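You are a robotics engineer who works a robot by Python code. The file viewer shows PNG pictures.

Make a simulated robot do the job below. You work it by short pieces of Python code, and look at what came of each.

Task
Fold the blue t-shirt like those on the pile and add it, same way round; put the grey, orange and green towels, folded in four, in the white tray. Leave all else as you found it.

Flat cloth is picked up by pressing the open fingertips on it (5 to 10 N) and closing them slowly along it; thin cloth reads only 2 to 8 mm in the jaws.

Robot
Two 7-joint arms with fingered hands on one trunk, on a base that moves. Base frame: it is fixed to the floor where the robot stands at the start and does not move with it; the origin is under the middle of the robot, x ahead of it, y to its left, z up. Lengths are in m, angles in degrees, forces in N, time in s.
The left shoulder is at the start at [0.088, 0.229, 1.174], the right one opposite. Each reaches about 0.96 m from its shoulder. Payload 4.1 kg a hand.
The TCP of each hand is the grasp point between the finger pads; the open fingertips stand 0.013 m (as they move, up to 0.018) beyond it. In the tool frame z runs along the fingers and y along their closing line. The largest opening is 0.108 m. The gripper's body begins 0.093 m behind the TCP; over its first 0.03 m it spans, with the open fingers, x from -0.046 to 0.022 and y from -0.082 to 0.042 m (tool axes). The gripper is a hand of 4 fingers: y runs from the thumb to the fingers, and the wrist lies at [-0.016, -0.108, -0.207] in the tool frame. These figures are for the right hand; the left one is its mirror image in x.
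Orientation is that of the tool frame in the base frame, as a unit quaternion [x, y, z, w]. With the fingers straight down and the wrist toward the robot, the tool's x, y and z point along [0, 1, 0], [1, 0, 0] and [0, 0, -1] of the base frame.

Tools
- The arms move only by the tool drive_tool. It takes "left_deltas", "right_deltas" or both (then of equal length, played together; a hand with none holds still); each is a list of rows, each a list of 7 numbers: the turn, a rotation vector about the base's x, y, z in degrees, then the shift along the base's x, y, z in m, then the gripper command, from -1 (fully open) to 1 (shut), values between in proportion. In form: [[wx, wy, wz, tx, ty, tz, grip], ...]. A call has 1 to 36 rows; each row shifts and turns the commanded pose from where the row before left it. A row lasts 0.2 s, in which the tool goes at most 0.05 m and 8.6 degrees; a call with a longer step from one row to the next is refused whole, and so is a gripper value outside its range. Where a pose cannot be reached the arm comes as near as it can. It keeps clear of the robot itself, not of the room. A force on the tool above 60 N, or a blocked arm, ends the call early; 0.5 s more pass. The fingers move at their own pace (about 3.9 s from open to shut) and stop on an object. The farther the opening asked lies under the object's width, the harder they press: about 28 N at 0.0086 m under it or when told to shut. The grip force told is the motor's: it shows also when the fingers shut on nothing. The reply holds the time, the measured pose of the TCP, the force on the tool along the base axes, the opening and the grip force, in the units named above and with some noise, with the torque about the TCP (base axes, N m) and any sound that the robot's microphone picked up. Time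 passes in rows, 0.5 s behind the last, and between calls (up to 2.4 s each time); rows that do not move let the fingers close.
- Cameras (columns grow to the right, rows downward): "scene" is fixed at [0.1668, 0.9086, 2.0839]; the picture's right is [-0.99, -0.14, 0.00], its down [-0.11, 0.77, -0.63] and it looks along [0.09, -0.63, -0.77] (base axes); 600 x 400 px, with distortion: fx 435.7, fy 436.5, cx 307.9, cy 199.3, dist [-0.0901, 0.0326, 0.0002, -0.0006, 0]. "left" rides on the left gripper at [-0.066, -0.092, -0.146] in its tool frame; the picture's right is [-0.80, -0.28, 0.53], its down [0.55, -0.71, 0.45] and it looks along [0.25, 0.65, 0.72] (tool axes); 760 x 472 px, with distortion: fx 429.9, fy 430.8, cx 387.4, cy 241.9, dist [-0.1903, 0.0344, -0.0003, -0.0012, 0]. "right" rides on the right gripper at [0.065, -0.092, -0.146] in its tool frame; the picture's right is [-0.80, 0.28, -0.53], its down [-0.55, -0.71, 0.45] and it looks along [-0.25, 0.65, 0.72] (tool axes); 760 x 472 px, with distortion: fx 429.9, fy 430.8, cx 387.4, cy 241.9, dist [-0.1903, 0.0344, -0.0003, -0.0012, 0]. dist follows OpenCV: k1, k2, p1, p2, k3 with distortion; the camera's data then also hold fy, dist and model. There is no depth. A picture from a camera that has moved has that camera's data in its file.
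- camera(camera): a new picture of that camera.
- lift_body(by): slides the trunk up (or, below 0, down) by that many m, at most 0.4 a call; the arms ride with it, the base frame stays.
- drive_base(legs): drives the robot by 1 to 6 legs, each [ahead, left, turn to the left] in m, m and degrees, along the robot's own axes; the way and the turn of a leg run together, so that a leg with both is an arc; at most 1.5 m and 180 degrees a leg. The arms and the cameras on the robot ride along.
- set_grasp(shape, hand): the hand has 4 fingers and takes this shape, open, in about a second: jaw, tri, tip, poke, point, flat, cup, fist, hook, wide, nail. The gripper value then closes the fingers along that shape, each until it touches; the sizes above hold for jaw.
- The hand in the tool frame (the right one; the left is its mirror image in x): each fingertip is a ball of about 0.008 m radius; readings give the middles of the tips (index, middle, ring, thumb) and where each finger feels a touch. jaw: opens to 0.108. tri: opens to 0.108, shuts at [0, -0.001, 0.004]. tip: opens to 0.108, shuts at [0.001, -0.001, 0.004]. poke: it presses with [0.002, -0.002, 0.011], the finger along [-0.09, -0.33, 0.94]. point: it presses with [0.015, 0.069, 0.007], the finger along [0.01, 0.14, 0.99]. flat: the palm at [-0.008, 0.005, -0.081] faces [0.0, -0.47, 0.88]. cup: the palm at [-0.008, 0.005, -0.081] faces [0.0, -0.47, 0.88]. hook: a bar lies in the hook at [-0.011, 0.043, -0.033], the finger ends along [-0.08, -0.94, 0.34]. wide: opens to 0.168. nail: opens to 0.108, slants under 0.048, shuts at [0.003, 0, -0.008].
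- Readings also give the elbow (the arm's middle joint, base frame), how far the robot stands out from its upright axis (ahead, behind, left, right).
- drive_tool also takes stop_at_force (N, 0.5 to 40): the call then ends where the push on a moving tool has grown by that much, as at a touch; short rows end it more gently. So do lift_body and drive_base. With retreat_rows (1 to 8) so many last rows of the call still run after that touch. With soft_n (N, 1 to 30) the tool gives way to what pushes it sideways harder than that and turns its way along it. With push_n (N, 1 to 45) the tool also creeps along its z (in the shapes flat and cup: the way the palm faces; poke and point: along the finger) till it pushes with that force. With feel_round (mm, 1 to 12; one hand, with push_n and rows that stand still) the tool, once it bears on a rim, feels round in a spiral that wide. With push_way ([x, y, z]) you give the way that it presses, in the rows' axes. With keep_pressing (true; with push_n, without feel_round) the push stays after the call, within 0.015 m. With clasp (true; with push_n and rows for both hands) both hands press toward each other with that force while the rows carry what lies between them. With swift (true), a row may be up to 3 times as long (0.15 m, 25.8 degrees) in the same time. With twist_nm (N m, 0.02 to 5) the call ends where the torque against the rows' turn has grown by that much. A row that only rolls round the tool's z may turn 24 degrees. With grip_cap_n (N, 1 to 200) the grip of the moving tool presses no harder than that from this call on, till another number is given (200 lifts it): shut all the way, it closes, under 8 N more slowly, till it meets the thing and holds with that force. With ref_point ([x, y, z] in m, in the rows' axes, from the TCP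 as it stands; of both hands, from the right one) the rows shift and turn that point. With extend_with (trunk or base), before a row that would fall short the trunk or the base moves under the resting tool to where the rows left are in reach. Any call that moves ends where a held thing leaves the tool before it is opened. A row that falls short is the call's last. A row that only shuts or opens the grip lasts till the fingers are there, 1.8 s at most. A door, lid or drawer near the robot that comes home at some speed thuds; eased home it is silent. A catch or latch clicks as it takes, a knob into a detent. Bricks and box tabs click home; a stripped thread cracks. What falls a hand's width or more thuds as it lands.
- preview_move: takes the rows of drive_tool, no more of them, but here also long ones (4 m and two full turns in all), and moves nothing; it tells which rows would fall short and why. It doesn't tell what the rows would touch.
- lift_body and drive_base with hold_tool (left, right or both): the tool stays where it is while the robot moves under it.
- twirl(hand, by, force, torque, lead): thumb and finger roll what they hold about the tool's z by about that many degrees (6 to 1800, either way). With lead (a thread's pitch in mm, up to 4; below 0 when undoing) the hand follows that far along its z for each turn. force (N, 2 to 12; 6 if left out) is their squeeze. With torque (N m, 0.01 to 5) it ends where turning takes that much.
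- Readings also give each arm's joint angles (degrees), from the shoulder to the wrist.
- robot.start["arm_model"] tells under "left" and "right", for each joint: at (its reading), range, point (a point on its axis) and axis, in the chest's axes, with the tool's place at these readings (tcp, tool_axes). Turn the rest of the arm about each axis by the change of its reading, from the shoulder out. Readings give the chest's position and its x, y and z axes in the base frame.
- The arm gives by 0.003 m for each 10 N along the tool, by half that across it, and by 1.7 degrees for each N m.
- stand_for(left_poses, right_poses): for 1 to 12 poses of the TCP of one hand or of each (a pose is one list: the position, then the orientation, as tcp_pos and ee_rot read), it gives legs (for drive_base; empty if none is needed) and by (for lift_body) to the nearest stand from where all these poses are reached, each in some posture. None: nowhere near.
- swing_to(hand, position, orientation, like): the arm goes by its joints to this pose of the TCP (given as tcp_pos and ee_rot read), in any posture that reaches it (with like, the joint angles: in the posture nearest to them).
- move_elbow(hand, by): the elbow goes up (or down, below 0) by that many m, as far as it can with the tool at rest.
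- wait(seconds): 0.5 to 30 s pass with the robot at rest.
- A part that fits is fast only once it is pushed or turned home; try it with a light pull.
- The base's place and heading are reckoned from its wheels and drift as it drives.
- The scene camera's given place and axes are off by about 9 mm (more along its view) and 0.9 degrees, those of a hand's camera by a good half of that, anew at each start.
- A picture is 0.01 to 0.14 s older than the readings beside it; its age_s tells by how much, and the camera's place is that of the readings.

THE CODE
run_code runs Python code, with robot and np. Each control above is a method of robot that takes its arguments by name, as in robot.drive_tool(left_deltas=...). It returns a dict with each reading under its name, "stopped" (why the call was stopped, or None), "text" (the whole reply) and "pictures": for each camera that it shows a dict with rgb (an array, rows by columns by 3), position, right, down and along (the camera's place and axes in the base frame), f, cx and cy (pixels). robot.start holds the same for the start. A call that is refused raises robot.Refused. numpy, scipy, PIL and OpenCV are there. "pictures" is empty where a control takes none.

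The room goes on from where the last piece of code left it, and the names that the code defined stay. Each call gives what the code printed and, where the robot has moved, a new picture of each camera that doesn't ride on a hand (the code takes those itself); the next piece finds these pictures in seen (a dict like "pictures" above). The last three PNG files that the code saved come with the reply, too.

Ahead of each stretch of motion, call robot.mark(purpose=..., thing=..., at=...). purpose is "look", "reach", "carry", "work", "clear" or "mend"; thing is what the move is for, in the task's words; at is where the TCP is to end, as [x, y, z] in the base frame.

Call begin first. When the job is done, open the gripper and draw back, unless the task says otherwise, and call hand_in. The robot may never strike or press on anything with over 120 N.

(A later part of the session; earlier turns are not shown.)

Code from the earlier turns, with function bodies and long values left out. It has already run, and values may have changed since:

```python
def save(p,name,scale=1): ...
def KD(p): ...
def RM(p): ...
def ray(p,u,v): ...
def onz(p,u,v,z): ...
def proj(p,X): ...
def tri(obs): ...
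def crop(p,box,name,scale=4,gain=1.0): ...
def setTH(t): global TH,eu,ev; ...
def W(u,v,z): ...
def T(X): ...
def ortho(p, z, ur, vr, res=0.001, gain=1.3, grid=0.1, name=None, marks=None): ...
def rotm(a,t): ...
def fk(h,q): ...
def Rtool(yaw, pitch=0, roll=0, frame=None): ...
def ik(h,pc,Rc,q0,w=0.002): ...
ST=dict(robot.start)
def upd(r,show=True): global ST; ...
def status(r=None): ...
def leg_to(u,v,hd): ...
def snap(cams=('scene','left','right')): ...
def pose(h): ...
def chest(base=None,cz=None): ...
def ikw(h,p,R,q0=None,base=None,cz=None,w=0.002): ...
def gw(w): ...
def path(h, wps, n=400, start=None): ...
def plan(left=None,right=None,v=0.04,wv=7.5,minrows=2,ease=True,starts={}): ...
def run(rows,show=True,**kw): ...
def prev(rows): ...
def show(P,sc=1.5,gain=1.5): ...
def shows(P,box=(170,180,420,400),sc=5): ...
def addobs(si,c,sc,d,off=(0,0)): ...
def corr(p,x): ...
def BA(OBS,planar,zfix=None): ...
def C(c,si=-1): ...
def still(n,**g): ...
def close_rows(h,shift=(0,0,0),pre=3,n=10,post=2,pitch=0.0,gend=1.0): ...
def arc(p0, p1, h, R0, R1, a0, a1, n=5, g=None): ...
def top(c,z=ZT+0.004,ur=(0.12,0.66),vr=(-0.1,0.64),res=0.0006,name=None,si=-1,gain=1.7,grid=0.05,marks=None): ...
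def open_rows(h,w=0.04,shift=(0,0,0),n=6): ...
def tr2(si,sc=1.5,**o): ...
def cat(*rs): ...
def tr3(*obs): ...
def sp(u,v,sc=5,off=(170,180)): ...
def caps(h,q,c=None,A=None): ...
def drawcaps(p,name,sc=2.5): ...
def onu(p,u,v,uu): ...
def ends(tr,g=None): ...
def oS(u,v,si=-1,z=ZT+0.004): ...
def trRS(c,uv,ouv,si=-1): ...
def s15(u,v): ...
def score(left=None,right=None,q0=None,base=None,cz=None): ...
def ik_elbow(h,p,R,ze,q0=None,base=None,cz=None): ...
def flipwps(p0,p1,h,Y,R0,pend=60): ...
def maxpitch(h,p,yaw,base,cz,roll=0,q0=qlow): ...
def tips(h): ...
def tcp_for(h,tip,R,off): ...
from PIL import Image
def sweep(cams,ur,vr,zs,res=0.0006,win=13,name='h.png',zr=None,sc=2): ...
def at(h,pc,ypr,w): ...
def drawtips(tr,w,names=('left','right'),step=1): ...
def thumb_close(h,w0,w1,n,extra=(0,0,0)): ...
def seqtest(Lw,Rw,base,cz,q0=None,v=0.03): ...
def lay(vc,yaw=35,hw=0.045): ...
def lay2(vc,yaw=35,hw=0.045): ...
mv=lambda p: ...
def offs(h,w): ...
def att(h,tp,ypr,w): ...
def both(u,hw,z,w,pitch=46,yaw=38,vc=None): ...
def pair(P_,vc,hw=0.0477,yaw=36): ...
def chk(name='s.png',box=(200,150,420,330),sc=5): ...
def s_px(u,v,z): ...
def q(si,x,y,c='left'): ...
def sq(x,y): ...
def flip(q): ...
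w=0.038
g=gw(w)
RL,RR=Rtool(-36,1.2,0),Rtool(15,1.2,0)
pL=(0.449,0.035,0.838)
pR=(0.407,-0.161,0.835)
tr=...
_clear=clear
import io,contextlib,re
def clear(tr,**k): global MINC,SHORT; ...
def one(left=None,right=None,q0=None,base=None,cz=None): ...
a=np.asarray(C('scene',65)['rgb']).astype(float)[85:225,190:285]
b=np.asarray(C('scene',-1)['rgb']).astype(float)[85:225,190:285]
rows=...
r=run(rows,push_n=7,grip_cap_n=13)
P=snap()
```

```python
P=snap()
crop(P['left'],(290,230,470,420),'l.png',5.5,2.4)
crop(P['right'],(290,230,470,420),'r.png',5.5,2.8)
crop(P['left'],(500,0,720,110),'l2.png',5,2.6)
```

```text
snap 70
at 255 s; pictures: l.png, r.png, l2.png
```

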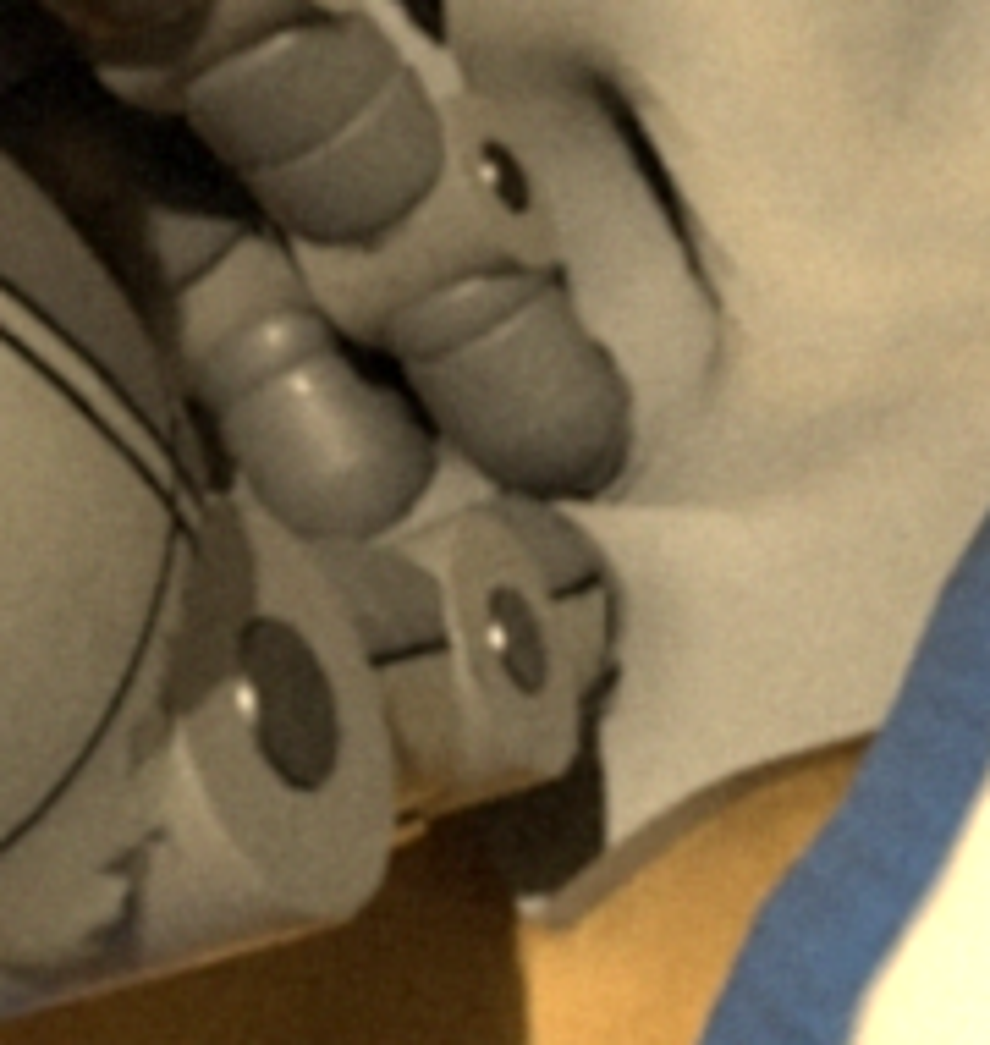

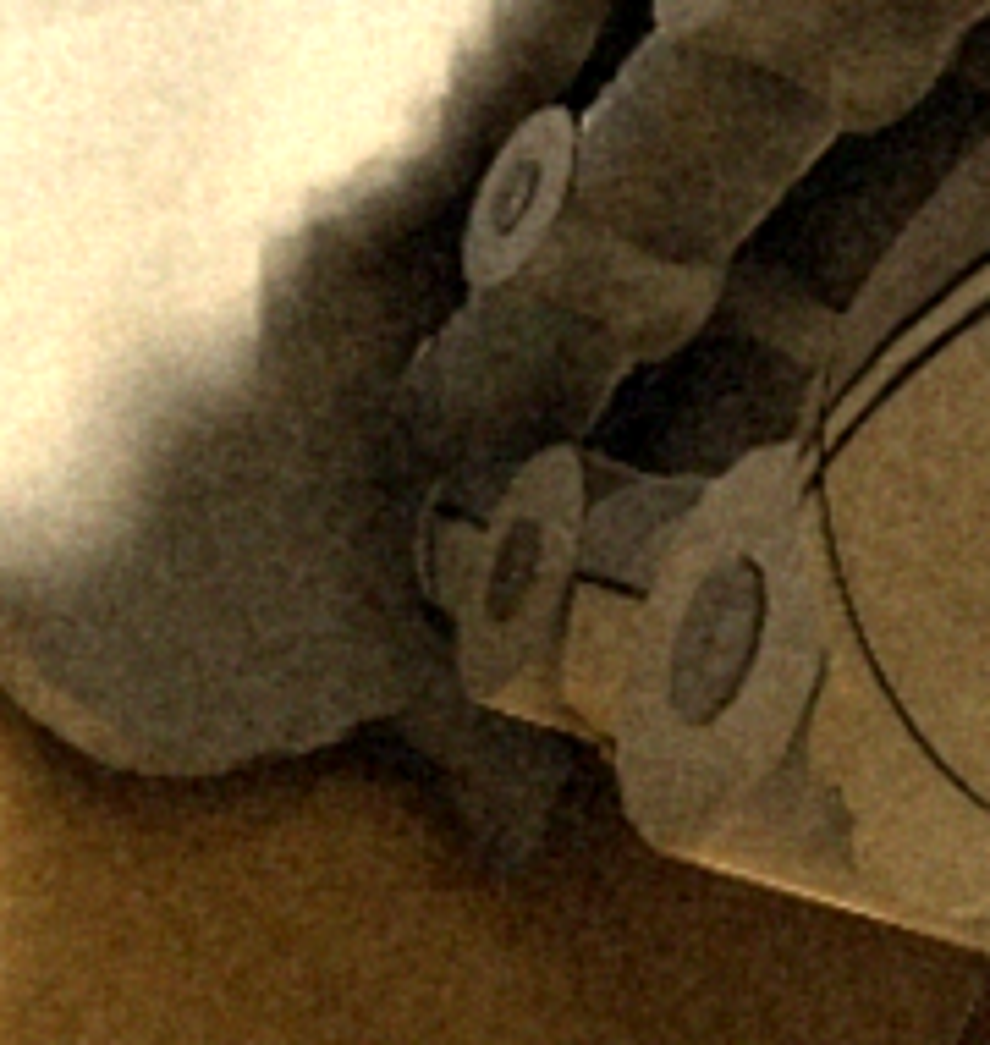

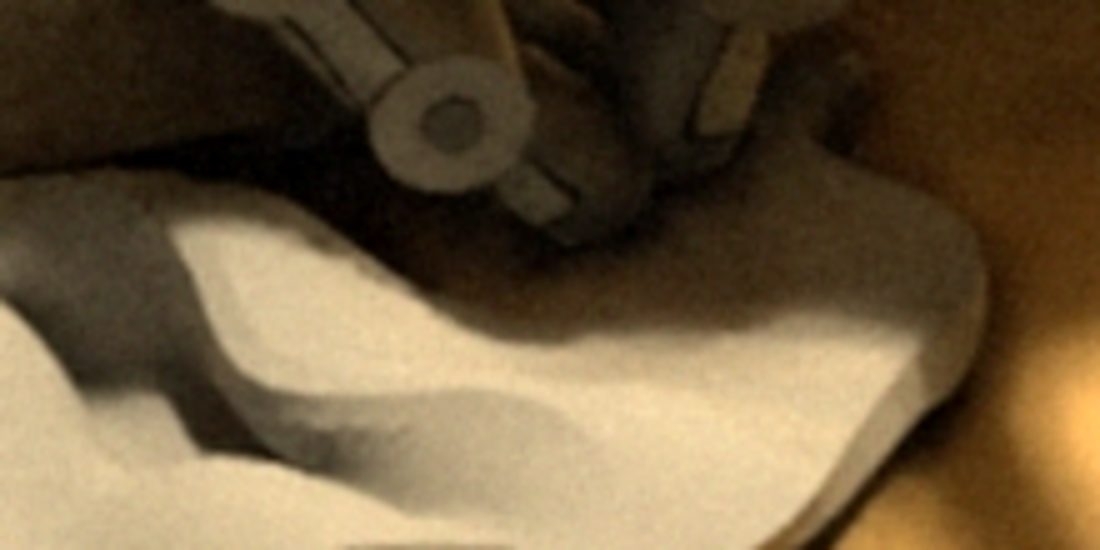

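```python
rows,tr=plan(left=[((0.458,0.036,0.848),Rtool(-34,7,0),1),((0.466,0.044,0.872),Rtool(-30,16,0),1)],
  right=[((0.414,-0.158,0.848),Rtool(16,7,0),1),((0.432,-0.155,0.872),Rtool(18,16,0),1)],v=0.008,wv=3)
clear(tr);r=prev(rows)
if 'every row' in r['text'] and MINC>0.015:
    robot.mark(purpose='carry',thing='grey towel',at=list(W(0.47,0.52,0.91)))
    run(rows,grip_cap_n=13)
    P=snap();show(P)
```

```text
n 10 short {} {('left', 'shelf'): ((0.051), 'wrist', 4), ('left', 'pile'): ((0.035), 'palm', 0), ('left', 'brk1'): ((0.053), 'wrist', 0), ('right', 'shelf'): ((0.055), 'wrist', 4), ('right', 'trayL'): ((0.03), 'palm', 0), ('right', 'trayF'): ((0.059), 'palm', 0)} {'left': array([  57.,   32.,  -44.,   84., -138.,   54., -156.]), 'right': array([  40.,   50.,  -30.,   98., -135.,   57., -156.])}
9 rows; every row is in reach
left fingertips at the last pose, as now bent (base frame): [[0.44, 0.173, 0.869], [0.447, 0.19, 0.869], [0.446, 0.208, 0.871], [0.424, 0.183, 0.867]]
right fingertips at the last pose, as now bent (base frame): [[0.459, -0.007, 0.867], [0.472, -0.02, 0.868], [0.48, -0.037, 0.87], [0.455, -0.018, 0.867]]
t=255.9 stopped=stopped in row 6 (right hand): the held thing left the tool; the commanded pose is now the measured one
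 L uvz=[0.461  0.0391 0.853 ] w=0.0086 gf=13.0 F=[-0.6 -0.4 -1.1] q=[  60   32  -49   80 -130   54 -159] elb=[0.16 0.41 1.02]
 R uvz=[ 0.4177 -0.158   0.8533] w=0.0000 gf=5.5 F=[ 0.3 -0.1 -3.2] q=[  41   50  -31   99 -134   62 -155] elb=[ 0.05 -0.45  0.99]
 base uv=[-0.274  0.046] hd=17.8 chest z=1.146
snap 71
at 256 s; pictures: scene, l.png, r.png
```

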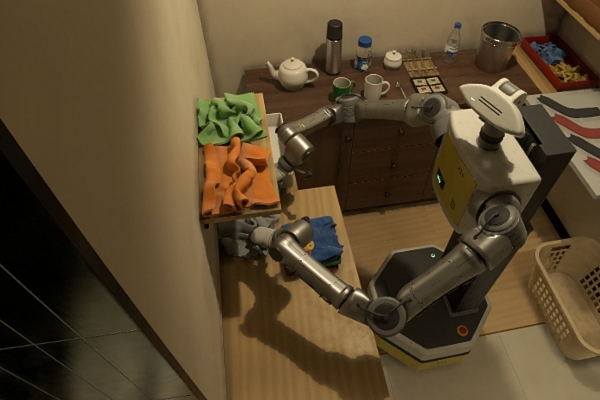

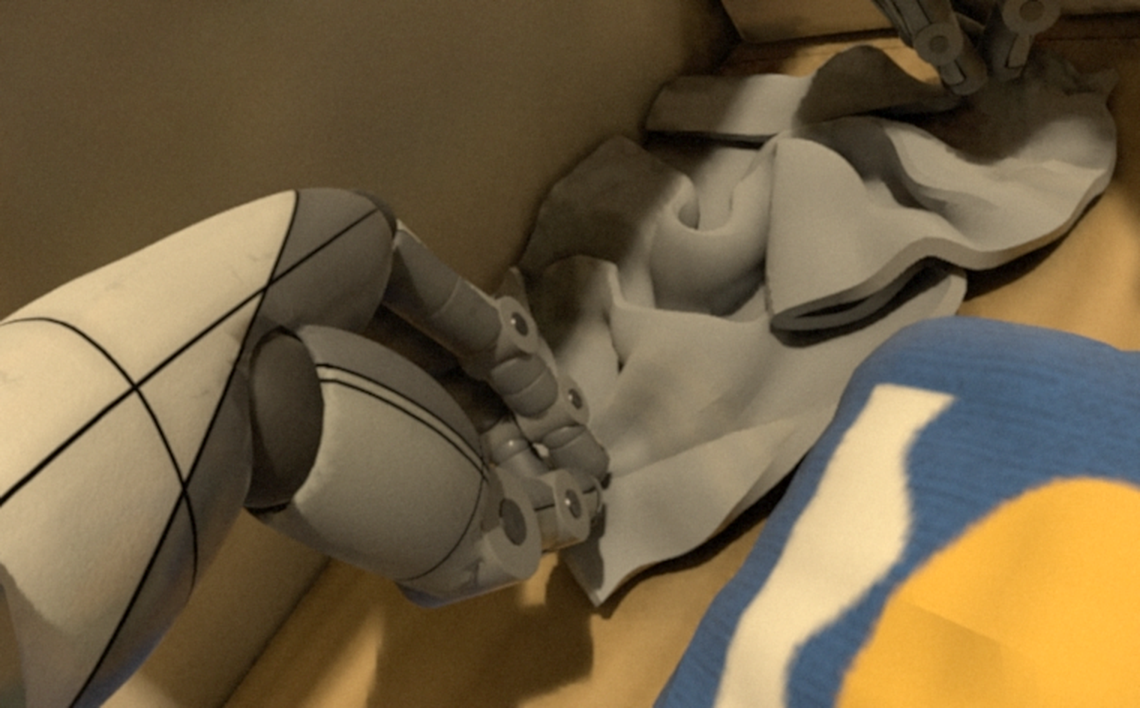

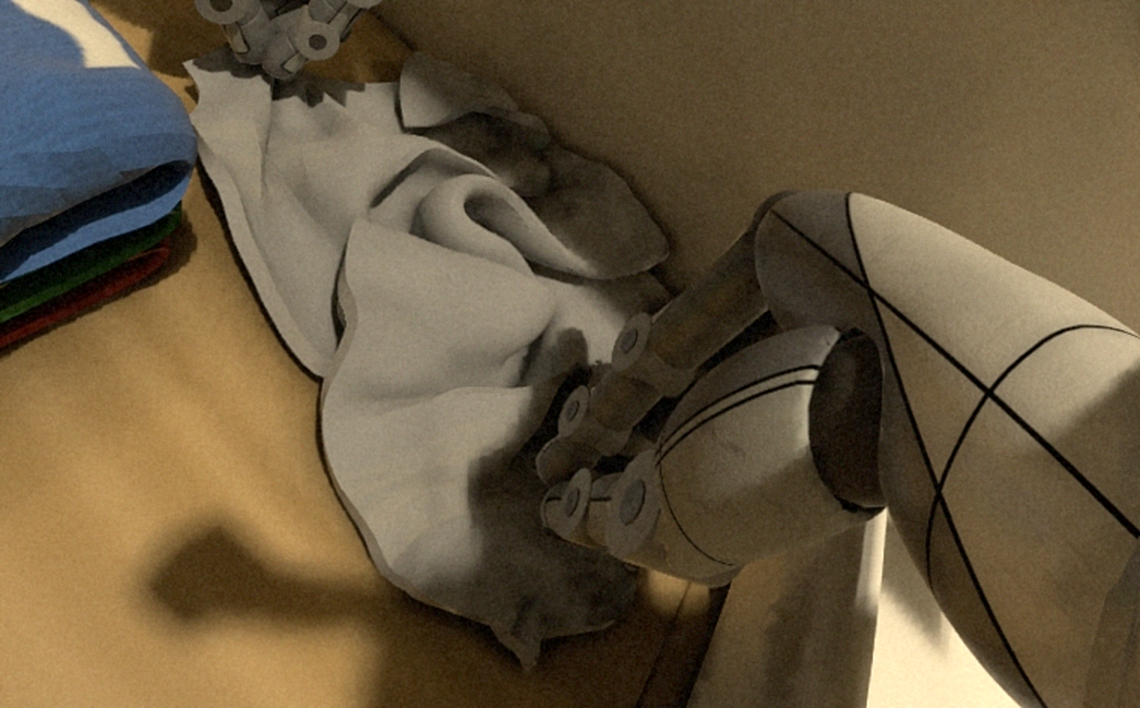

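```python
top('right',z=0.82,ur=(0.33,0.53),vr=(-0.24,-0.04),res=0.00022,gain=2.4)
crop(P['right'],(200,240,470,472),'r.png',4,2.6)
crop(P['left'],(500,0,760,200),'l.png',4,2.4)
tr2(-1,L=(1116,70),R=(530,668));tr2(-1,L=(1105,190),R=(385,580))
```

```text
[ 0.3803 -0.1796  0.825 ] [0.0018, 0.0018]
[ 0.3766 -0.1344  0.8105] [0.0009, 0.0009]
at 256 s; pictures: top_right.png, r.png, l.png
```

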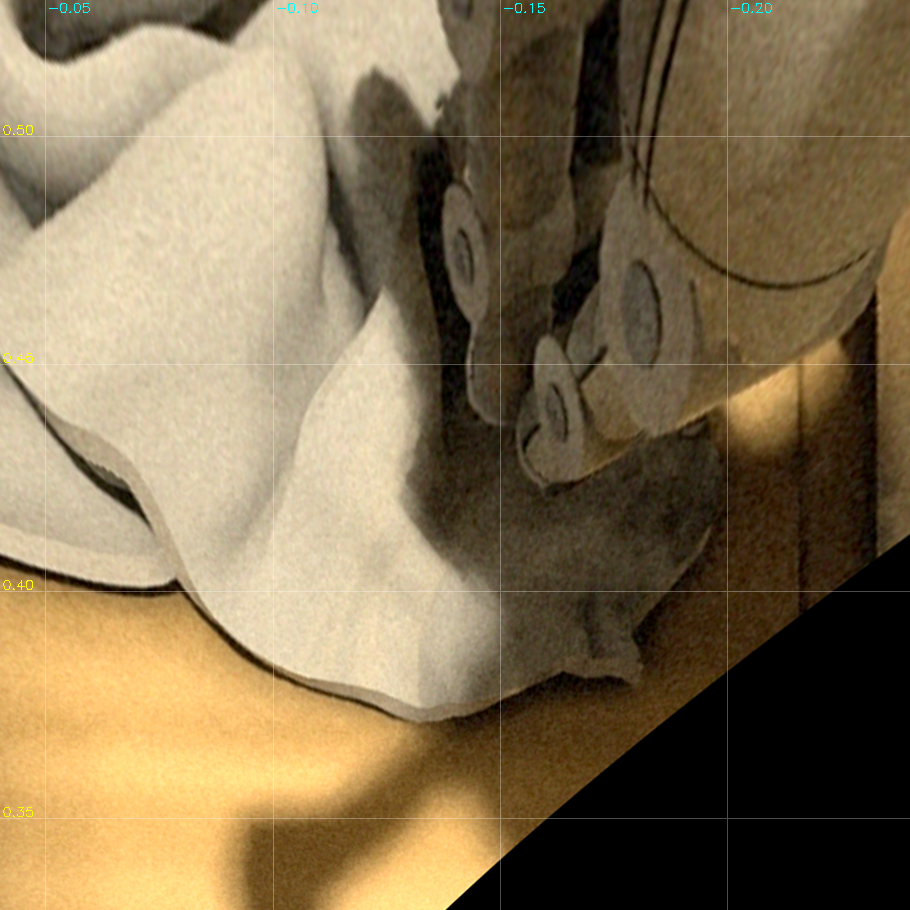

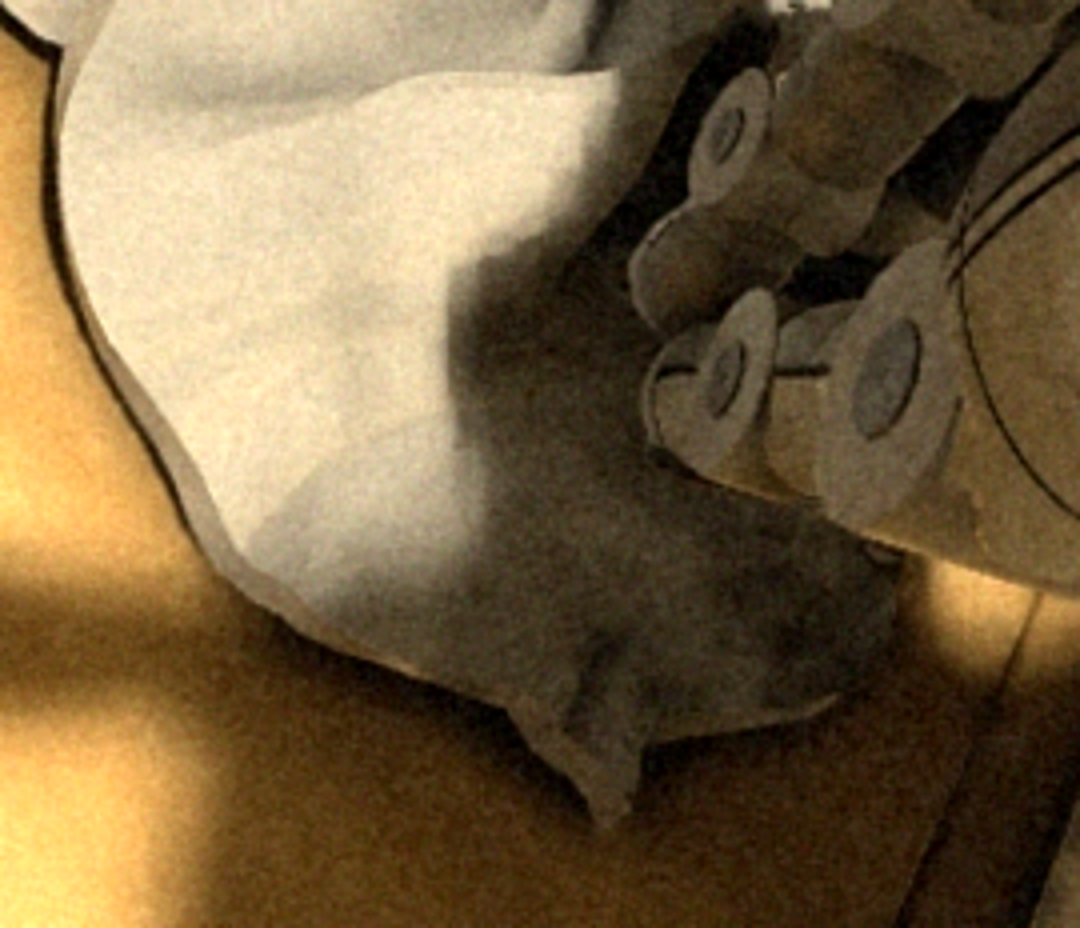

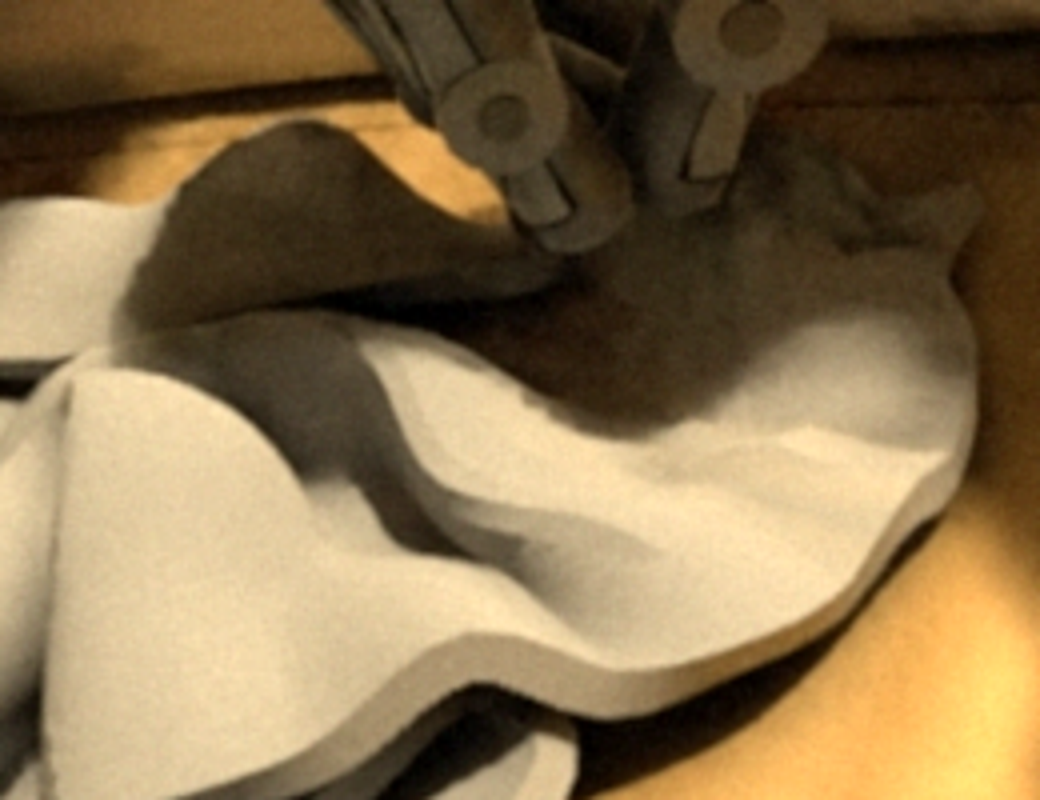

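```python
w=0.06;g=gw(w);RR=Rtool(14,1.5,0)
rows,tr=plan(right=[((0.424,-0.156,0.856),Rtool(14,4,0),g),((0.429,-0.154,0.848),RR,g),((0.429,-0.154,0.834),RR,g)],v=0.0028,ease=False)
for x in rows['right_deltas']: x[6]=g
clear(tr);r=prev(rows)
if 'every row' in r['text'] and MINC>0.012:
    robot.mark(purpose='mend',thing='grey towel',at=list(W(0.429,-0.154,0.829)))
    run(rows,grip_cap_n=13)
    P0=snap()
    r=run(dict(right_deltas=close_rows('right',(-0.004,0,0),pre=4,n=13,post=2)),push_n=8,grip_cap_n=13)
    P=snap();show(P);print(tips('right'));crop(P0['right'],(200,200,500,472),'r0.png',3,2.4)
```

```text
n 13 short {} {('left', 'shelf'): ((0.049), 'wrist', 0), ('left', 'pile'): ((0.047), 'palm', 12), ('right', 'shelf'): ((0.029), 'wrist', 5), ('right', 'brk2'): ((0.042), 'wrist', 6), ('right', 'towels'): ((0.05), 'wrist', 5), ('right', 'trayL'): ((0.037), 'palm', 12)} {'right': array([  46.,   46.,  -34.,   90., -132.,   68., -156.])}
12 rows; every row is in reach
right fingertips at the last pose, as now bent (base frame): [[0.457, -0.007, 0.829], [0.465, -0.023, 0.83], [0.473, -0.039, 0.834], [0.45, -0.019, 0.831]]
t=259.8 stopped=None
 L uvz=[0.4613 0.0394 0.8526] w=0.0045 gf=13.8 F=[-0.3 -0.2 -0.4] q=[  60   32  -49   80 -130   54 -159] elb=[0.16 0.41 1.02]
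 R uvz=[ 0.4293 -0.1537  0.8336] w=0.0601 gf=0.1 F=[-1.2  0.7  1. ] q=[  46   47  -34   91 -132   68 -155] elb=[ 0.08 -0.42  0.99]
 base uv=[-0.274  0.046] hd=17.8 chest z=1.146
snap 72
t=265.3 stopped=None
 L uvz=[0.4609 0.0393 0.8531] w=0.0041 gf=13.4 F=[-0.2 -0.4 -0.5] q=[  60   32  -49   80 -130   54 -159] elb=[0.16 0.41 1.02]
 R uvz=[ 0.426  -0.1536  0.8303] w=0.0175 gf=13.0 F=[4.  1.1 9.5] q=[  45   47  -35   91 -132   67 -155] elb=[ 0.07 -0.43  0.99]
 base uv=[-0.274  0.046] hd=17.8 chest z=1.146
snap 73
[array([ 0.4363, -0.1431,  0.8279]), array([ 0.4455, -0.1596,  0.8283]), array([ 0.4469, -0.1779,  0.83  ]), array([ 0.4182, -0.1543,  0.8296])]
at 265 s; pictures: scene, l.png, r.png, r0.png
```

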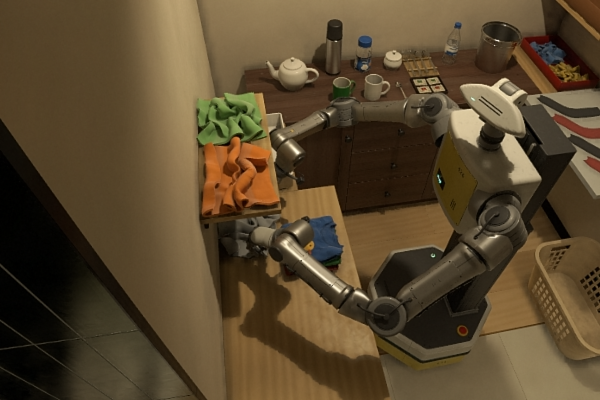

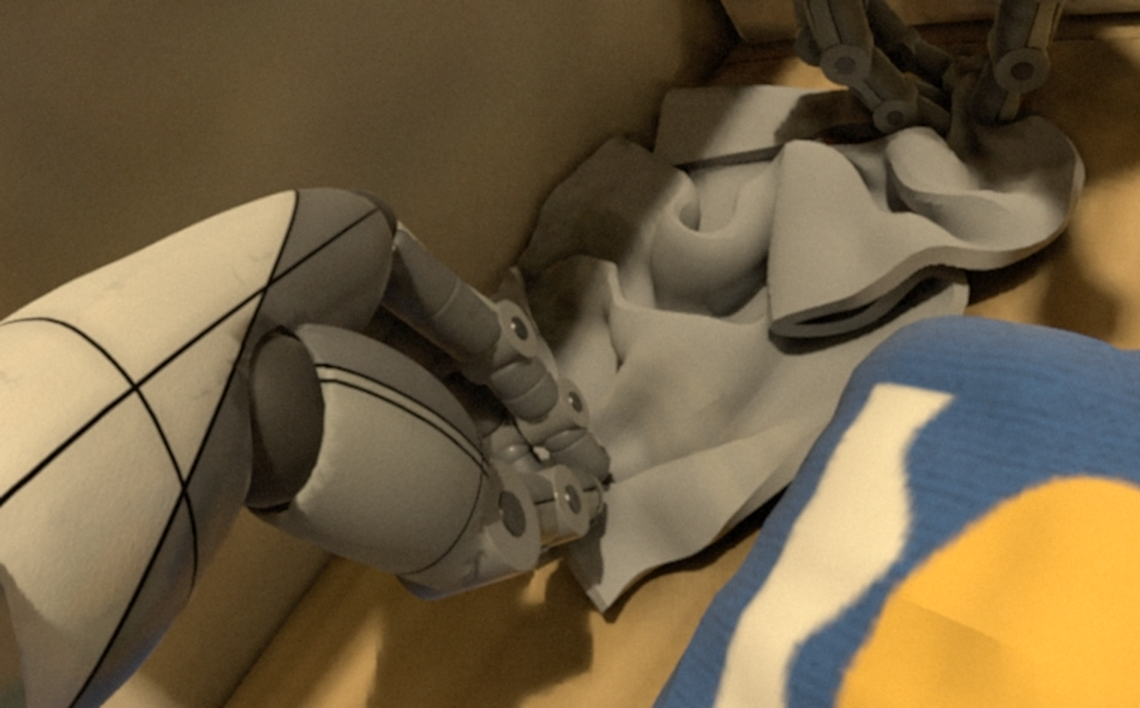

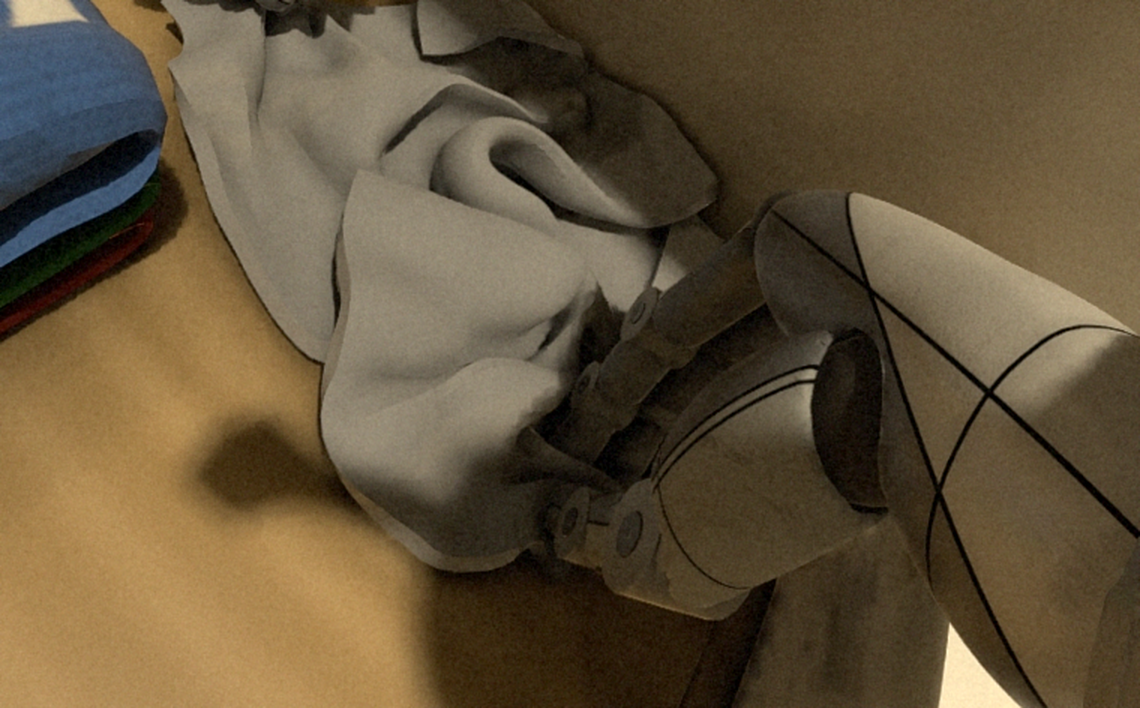

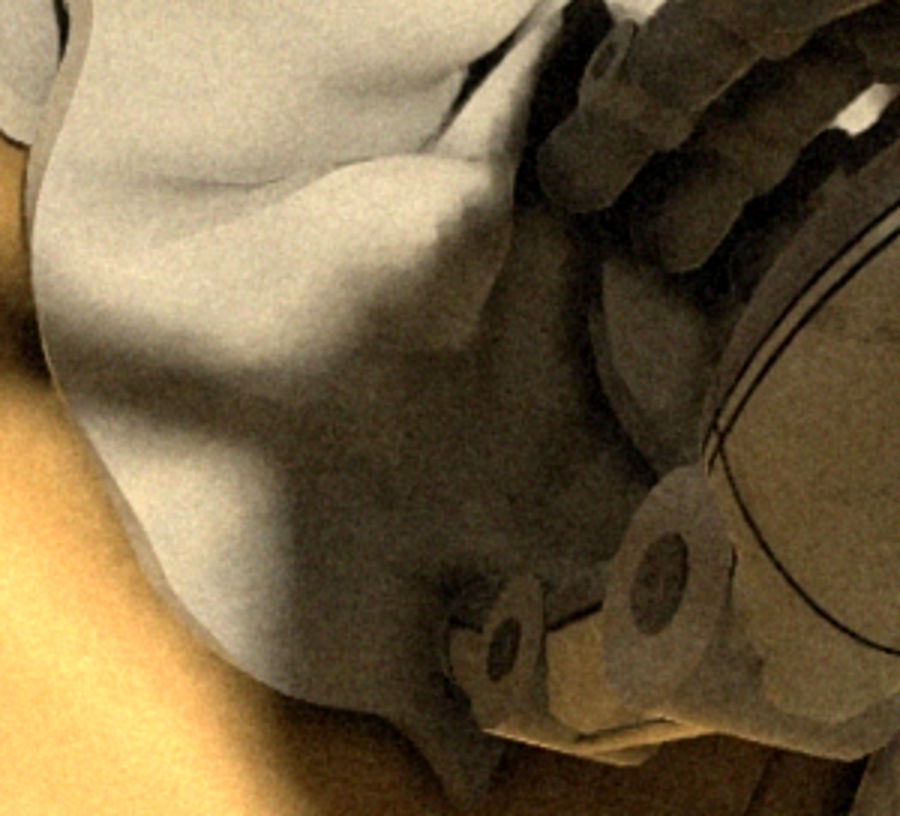

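```python
rows,tr=plan(left=[((0.466,0.046,0.862),Rtool(-30,14,0),1),((0.478,0.07,0.878),Rtool(-26,20,0),1)],
  right=[((0.436,-0.154,0.858),Rtool(16,11,0),1),((0.476,-0.158,0.89),Rtool(18,22,0),1)],v=0.01,wv=3.5)
clear(tr);r=prev(rows)
if 'every row' in r['text'] and MINC>0.015:
    robot.mark(purpose='carry',thing='grey towel',at=list(W(0.478,0.50,0.88)))
    run(rows,grip_cap_n=13)
    P=snap();show(P)
    c_,A_=chest()
    for dv in (0.1,0.2,0.3,0.4,0.44):
        b=T(np.r_[ST['robot x, y, heading'][:2],0])
        one(left=((0.478,0.07+dv,0.878),(-26,20,0)),right=((0.476,-0.158+dv,0.89),(18,22,0)),base=(b[0],b[1]+dv,0))
```

```text
n 11 short {} {('left', 'shelf'): ((0.052), 'wrist', 0), ('left', 'pile'): ((0.046), 'palm', 0), ('right', 'shelf'): ((0.044), 'wrist', 10), ('right', 'brk2'): ((0.057), 'wrist', 0), ('right', 'trayL'): ((0.035), 'palm', 0)} {'left': array([  56.,   36.,  -45.,   87., -142.,   51., -149.]), 'right': array([  42.,   49.,  -30.,   92., -135.,   49., -159.])}
10 rows; every row is in reach
left fingertips at the last pose, as now bent (base frame): [[0.442, 0.202, 0.878], [0.446, 0.22, 0.879], [0.443, 0.238, 0.88], [0.434, 0.209, 0.877]]
right fingertips at the last pose, as now bent (base frame): [[0.506, 0.006, 0.887], [0.521, -0.005, 0.889], [0.528, -0.022, 0.89], [0.495, -0.011, 0.882]]
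t=267.8 stopped=None
 L uvz=[0.4784 0.0697 0.8773] w=0.0029 gf=13.2 F=[-1.  -0.6 -1.2] q=[  56   36  -46   87 -142   51 -148] elb=[0.14 0.44 1.01]
 R uvz=[ 0.4749 -0.1583  0.8849] w=0.0106 gf=12.7 F=[-1.3  0.5 -1. ] q=[  44   52  -34   93 -134   47 -156] elb=[ 0.06 -0.45  1.  ]
 base uv=[-0.274  0.046] hd=17.8 chest z=1.145
snap 74
n 1 short {} {('right', 'shelf'): ((0.042), 'wrist', 0), ('right', 'brk2'): ((0.058), 'wrist', 0)} {'left': array([  57.,   36.,  -46.,   84., -141.,   49., -150.]), 'right': array([  45.,   51.,  -34.,   90., -134.,   46., -157.])}
n 1 short {} {('right', 'shelf'): ((0.042), 'wrist', 0)} {'left': array([  57.,   36.,  -46.,   84., -141.,   49., -150.]), 'right': array([  45.,   51.,  -34.,   90., -134.,   46., -157.])}
n 1 short {} {('right', 'shelf'): ((0.042), 'wrist', 0)} {'left': array([  57.,   36.,  -46.,   84., -141.,   49., -150.]), 'right': array([  45.,   51.,  -34.,   90., -134.,   46., -157.])}
n 1 short {} {('right', 'shelf'): ((0.042), 'wrist', 0), ('right', 'brk1'): ((0.058), 'wrist', 0)} {'left': array([  57.,   36.,  -46.,   84., -141.,   49., -150.]), 'right': array([  45.,   51.,  -34.,   90., -134.,   46., -157.])}
n 1 short {} {('right', 'shelf'): ((0.049), 'wrist', 0)} {'left': array([  57.,   36.,  -46.,   84., -141.,   49., -150.]), 'right': array([  45.,   51.,  -34.,   90., -134.,   46., -157.])}
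at 268 s; pictures: scene, l.png, r.png
```

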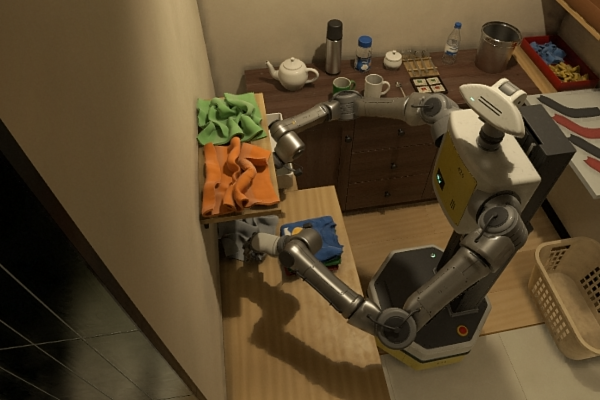

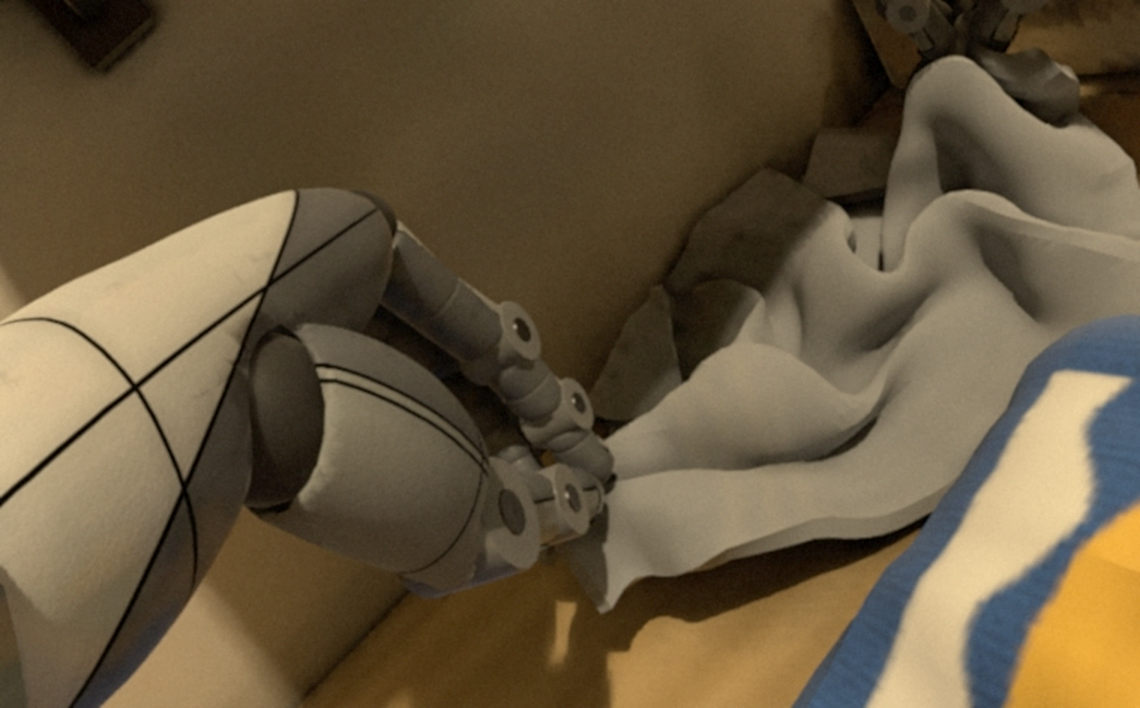

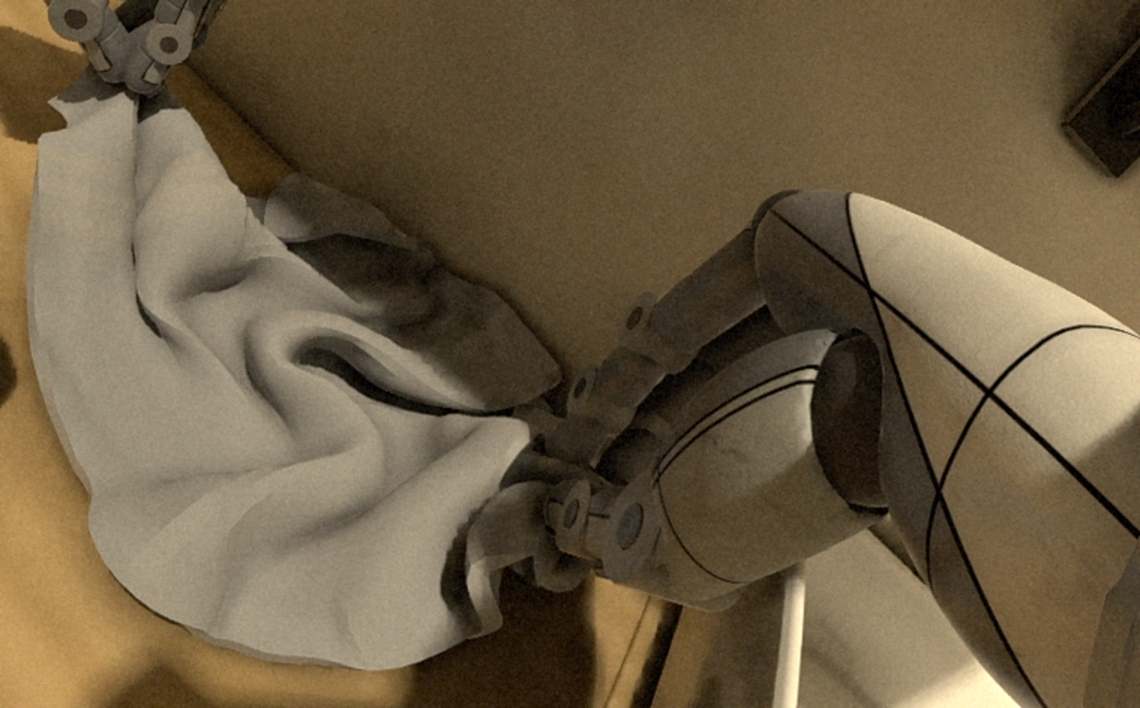

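```python
top('right',z=0.825,ur=(0.32,0.62),vr=(-0.24,0.14),res=0.0004,gain=1.8,marks=[T(pose(h)[0]) for h in('left','right')])
pts=[tr2(-1,L=(606,610),R=(50,100)),tr2(-1,L=(700,565),R=(40,135))]
for px in [(28,280),(50,400),(92,495),(95,550),(190,630),(380,668),(480,635),(500,570)]: pts.append(T(onz(C('right',-1),px[0]/1.5,px[1]/1.5,0.825)))
print(np.round(pts,3),np.linalg.norm(np.diff(np.array(pts),axis=0),axis=1).sum())
```

```text
[0.4674 0.0869 0.8448] [0.0013, 0.0013]
[0.449  0.0592 0.8481] [0.0012, 0.0012]
[[ 0.467  0.087  0.845]
 [ 0.449  0.059  0.848]
 [ 0.425  0.014  0.825]
 [ 0.407 -0.032  0.825]
 [ 0.399 -0.064  0.825]
 [ 0.39  -0.077  0.825]
 [ 0.395 -0.108  0.825]
 [ 0.426 -0.149  0.825]
 [ 0.459 -0.166  0.825]
 [ 0.487 -0.159  0.825]] 0.33570131608958803
at 268 s; pictures: top_right.png
```

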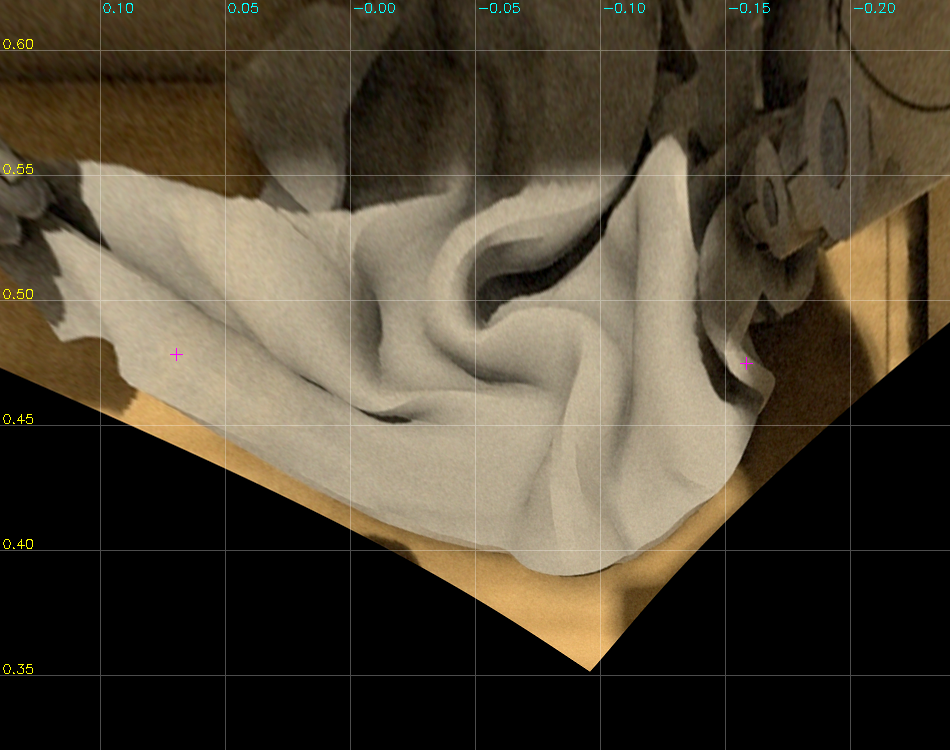

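```python
rows,tr=plan(left=[((0.480,0.142,0.88),Rtool(-26,20,0),1)],v=0.012)
clear(tr);r=prev(rows)
if 'every row' in r['text'] and MINC>0.015:
    r=run(rows,grip_cap_n=13)
    if not r['stopped']:
        r=robot.drive_base(legs=[[0,0.345,0],[-0.05,0.05,0]]);upd(r)
    P=snap();show(P);shows(P)
```

```text
n 9 short {} {('right', 'shelf'): ((0.043), 'wrist', 8), ('right', 'trayL'): ((0.049), 'fing', 8)} {'left': array([  54.,   45.,  -45.,   88., -134.,   46., -154.])}
8 rows; every row is in reach
left fingertips at the last pose, as now bent (base frame): [[0.422, 0.27, 0.88], [0.425, 0.289, 0.881], [0.423, 0.307, 0.882], [0.413, 0.278, 0.879]]
t=268.9 stopped=stopped in row 4 (left hand): the held thing left the tool; the commanded pose is now the measured one
 L uvz=[0.4786 0.1032 0.8792] w=0.0002 gf=13.0 F=[-1.3 -0.6 -2.1] q=[  55   41  -46   88 -138   49 -150] elb=[0.13 0.46 1.01]
 R uvz=[ 0.4746 -0.158   0.8851] w=0.0103 gf=12.7 F=[-1.3  0.5 -1.1] q=[  44   52  -34   93 -134   47 -156] elb=[ 0.06 -0.45  1.  ]
 base uv=[-0.274  0.046] hd=17.8 chest z=1.145
snap 75
at 269 s; pictures: scene, l.png, r.png, s.png
```

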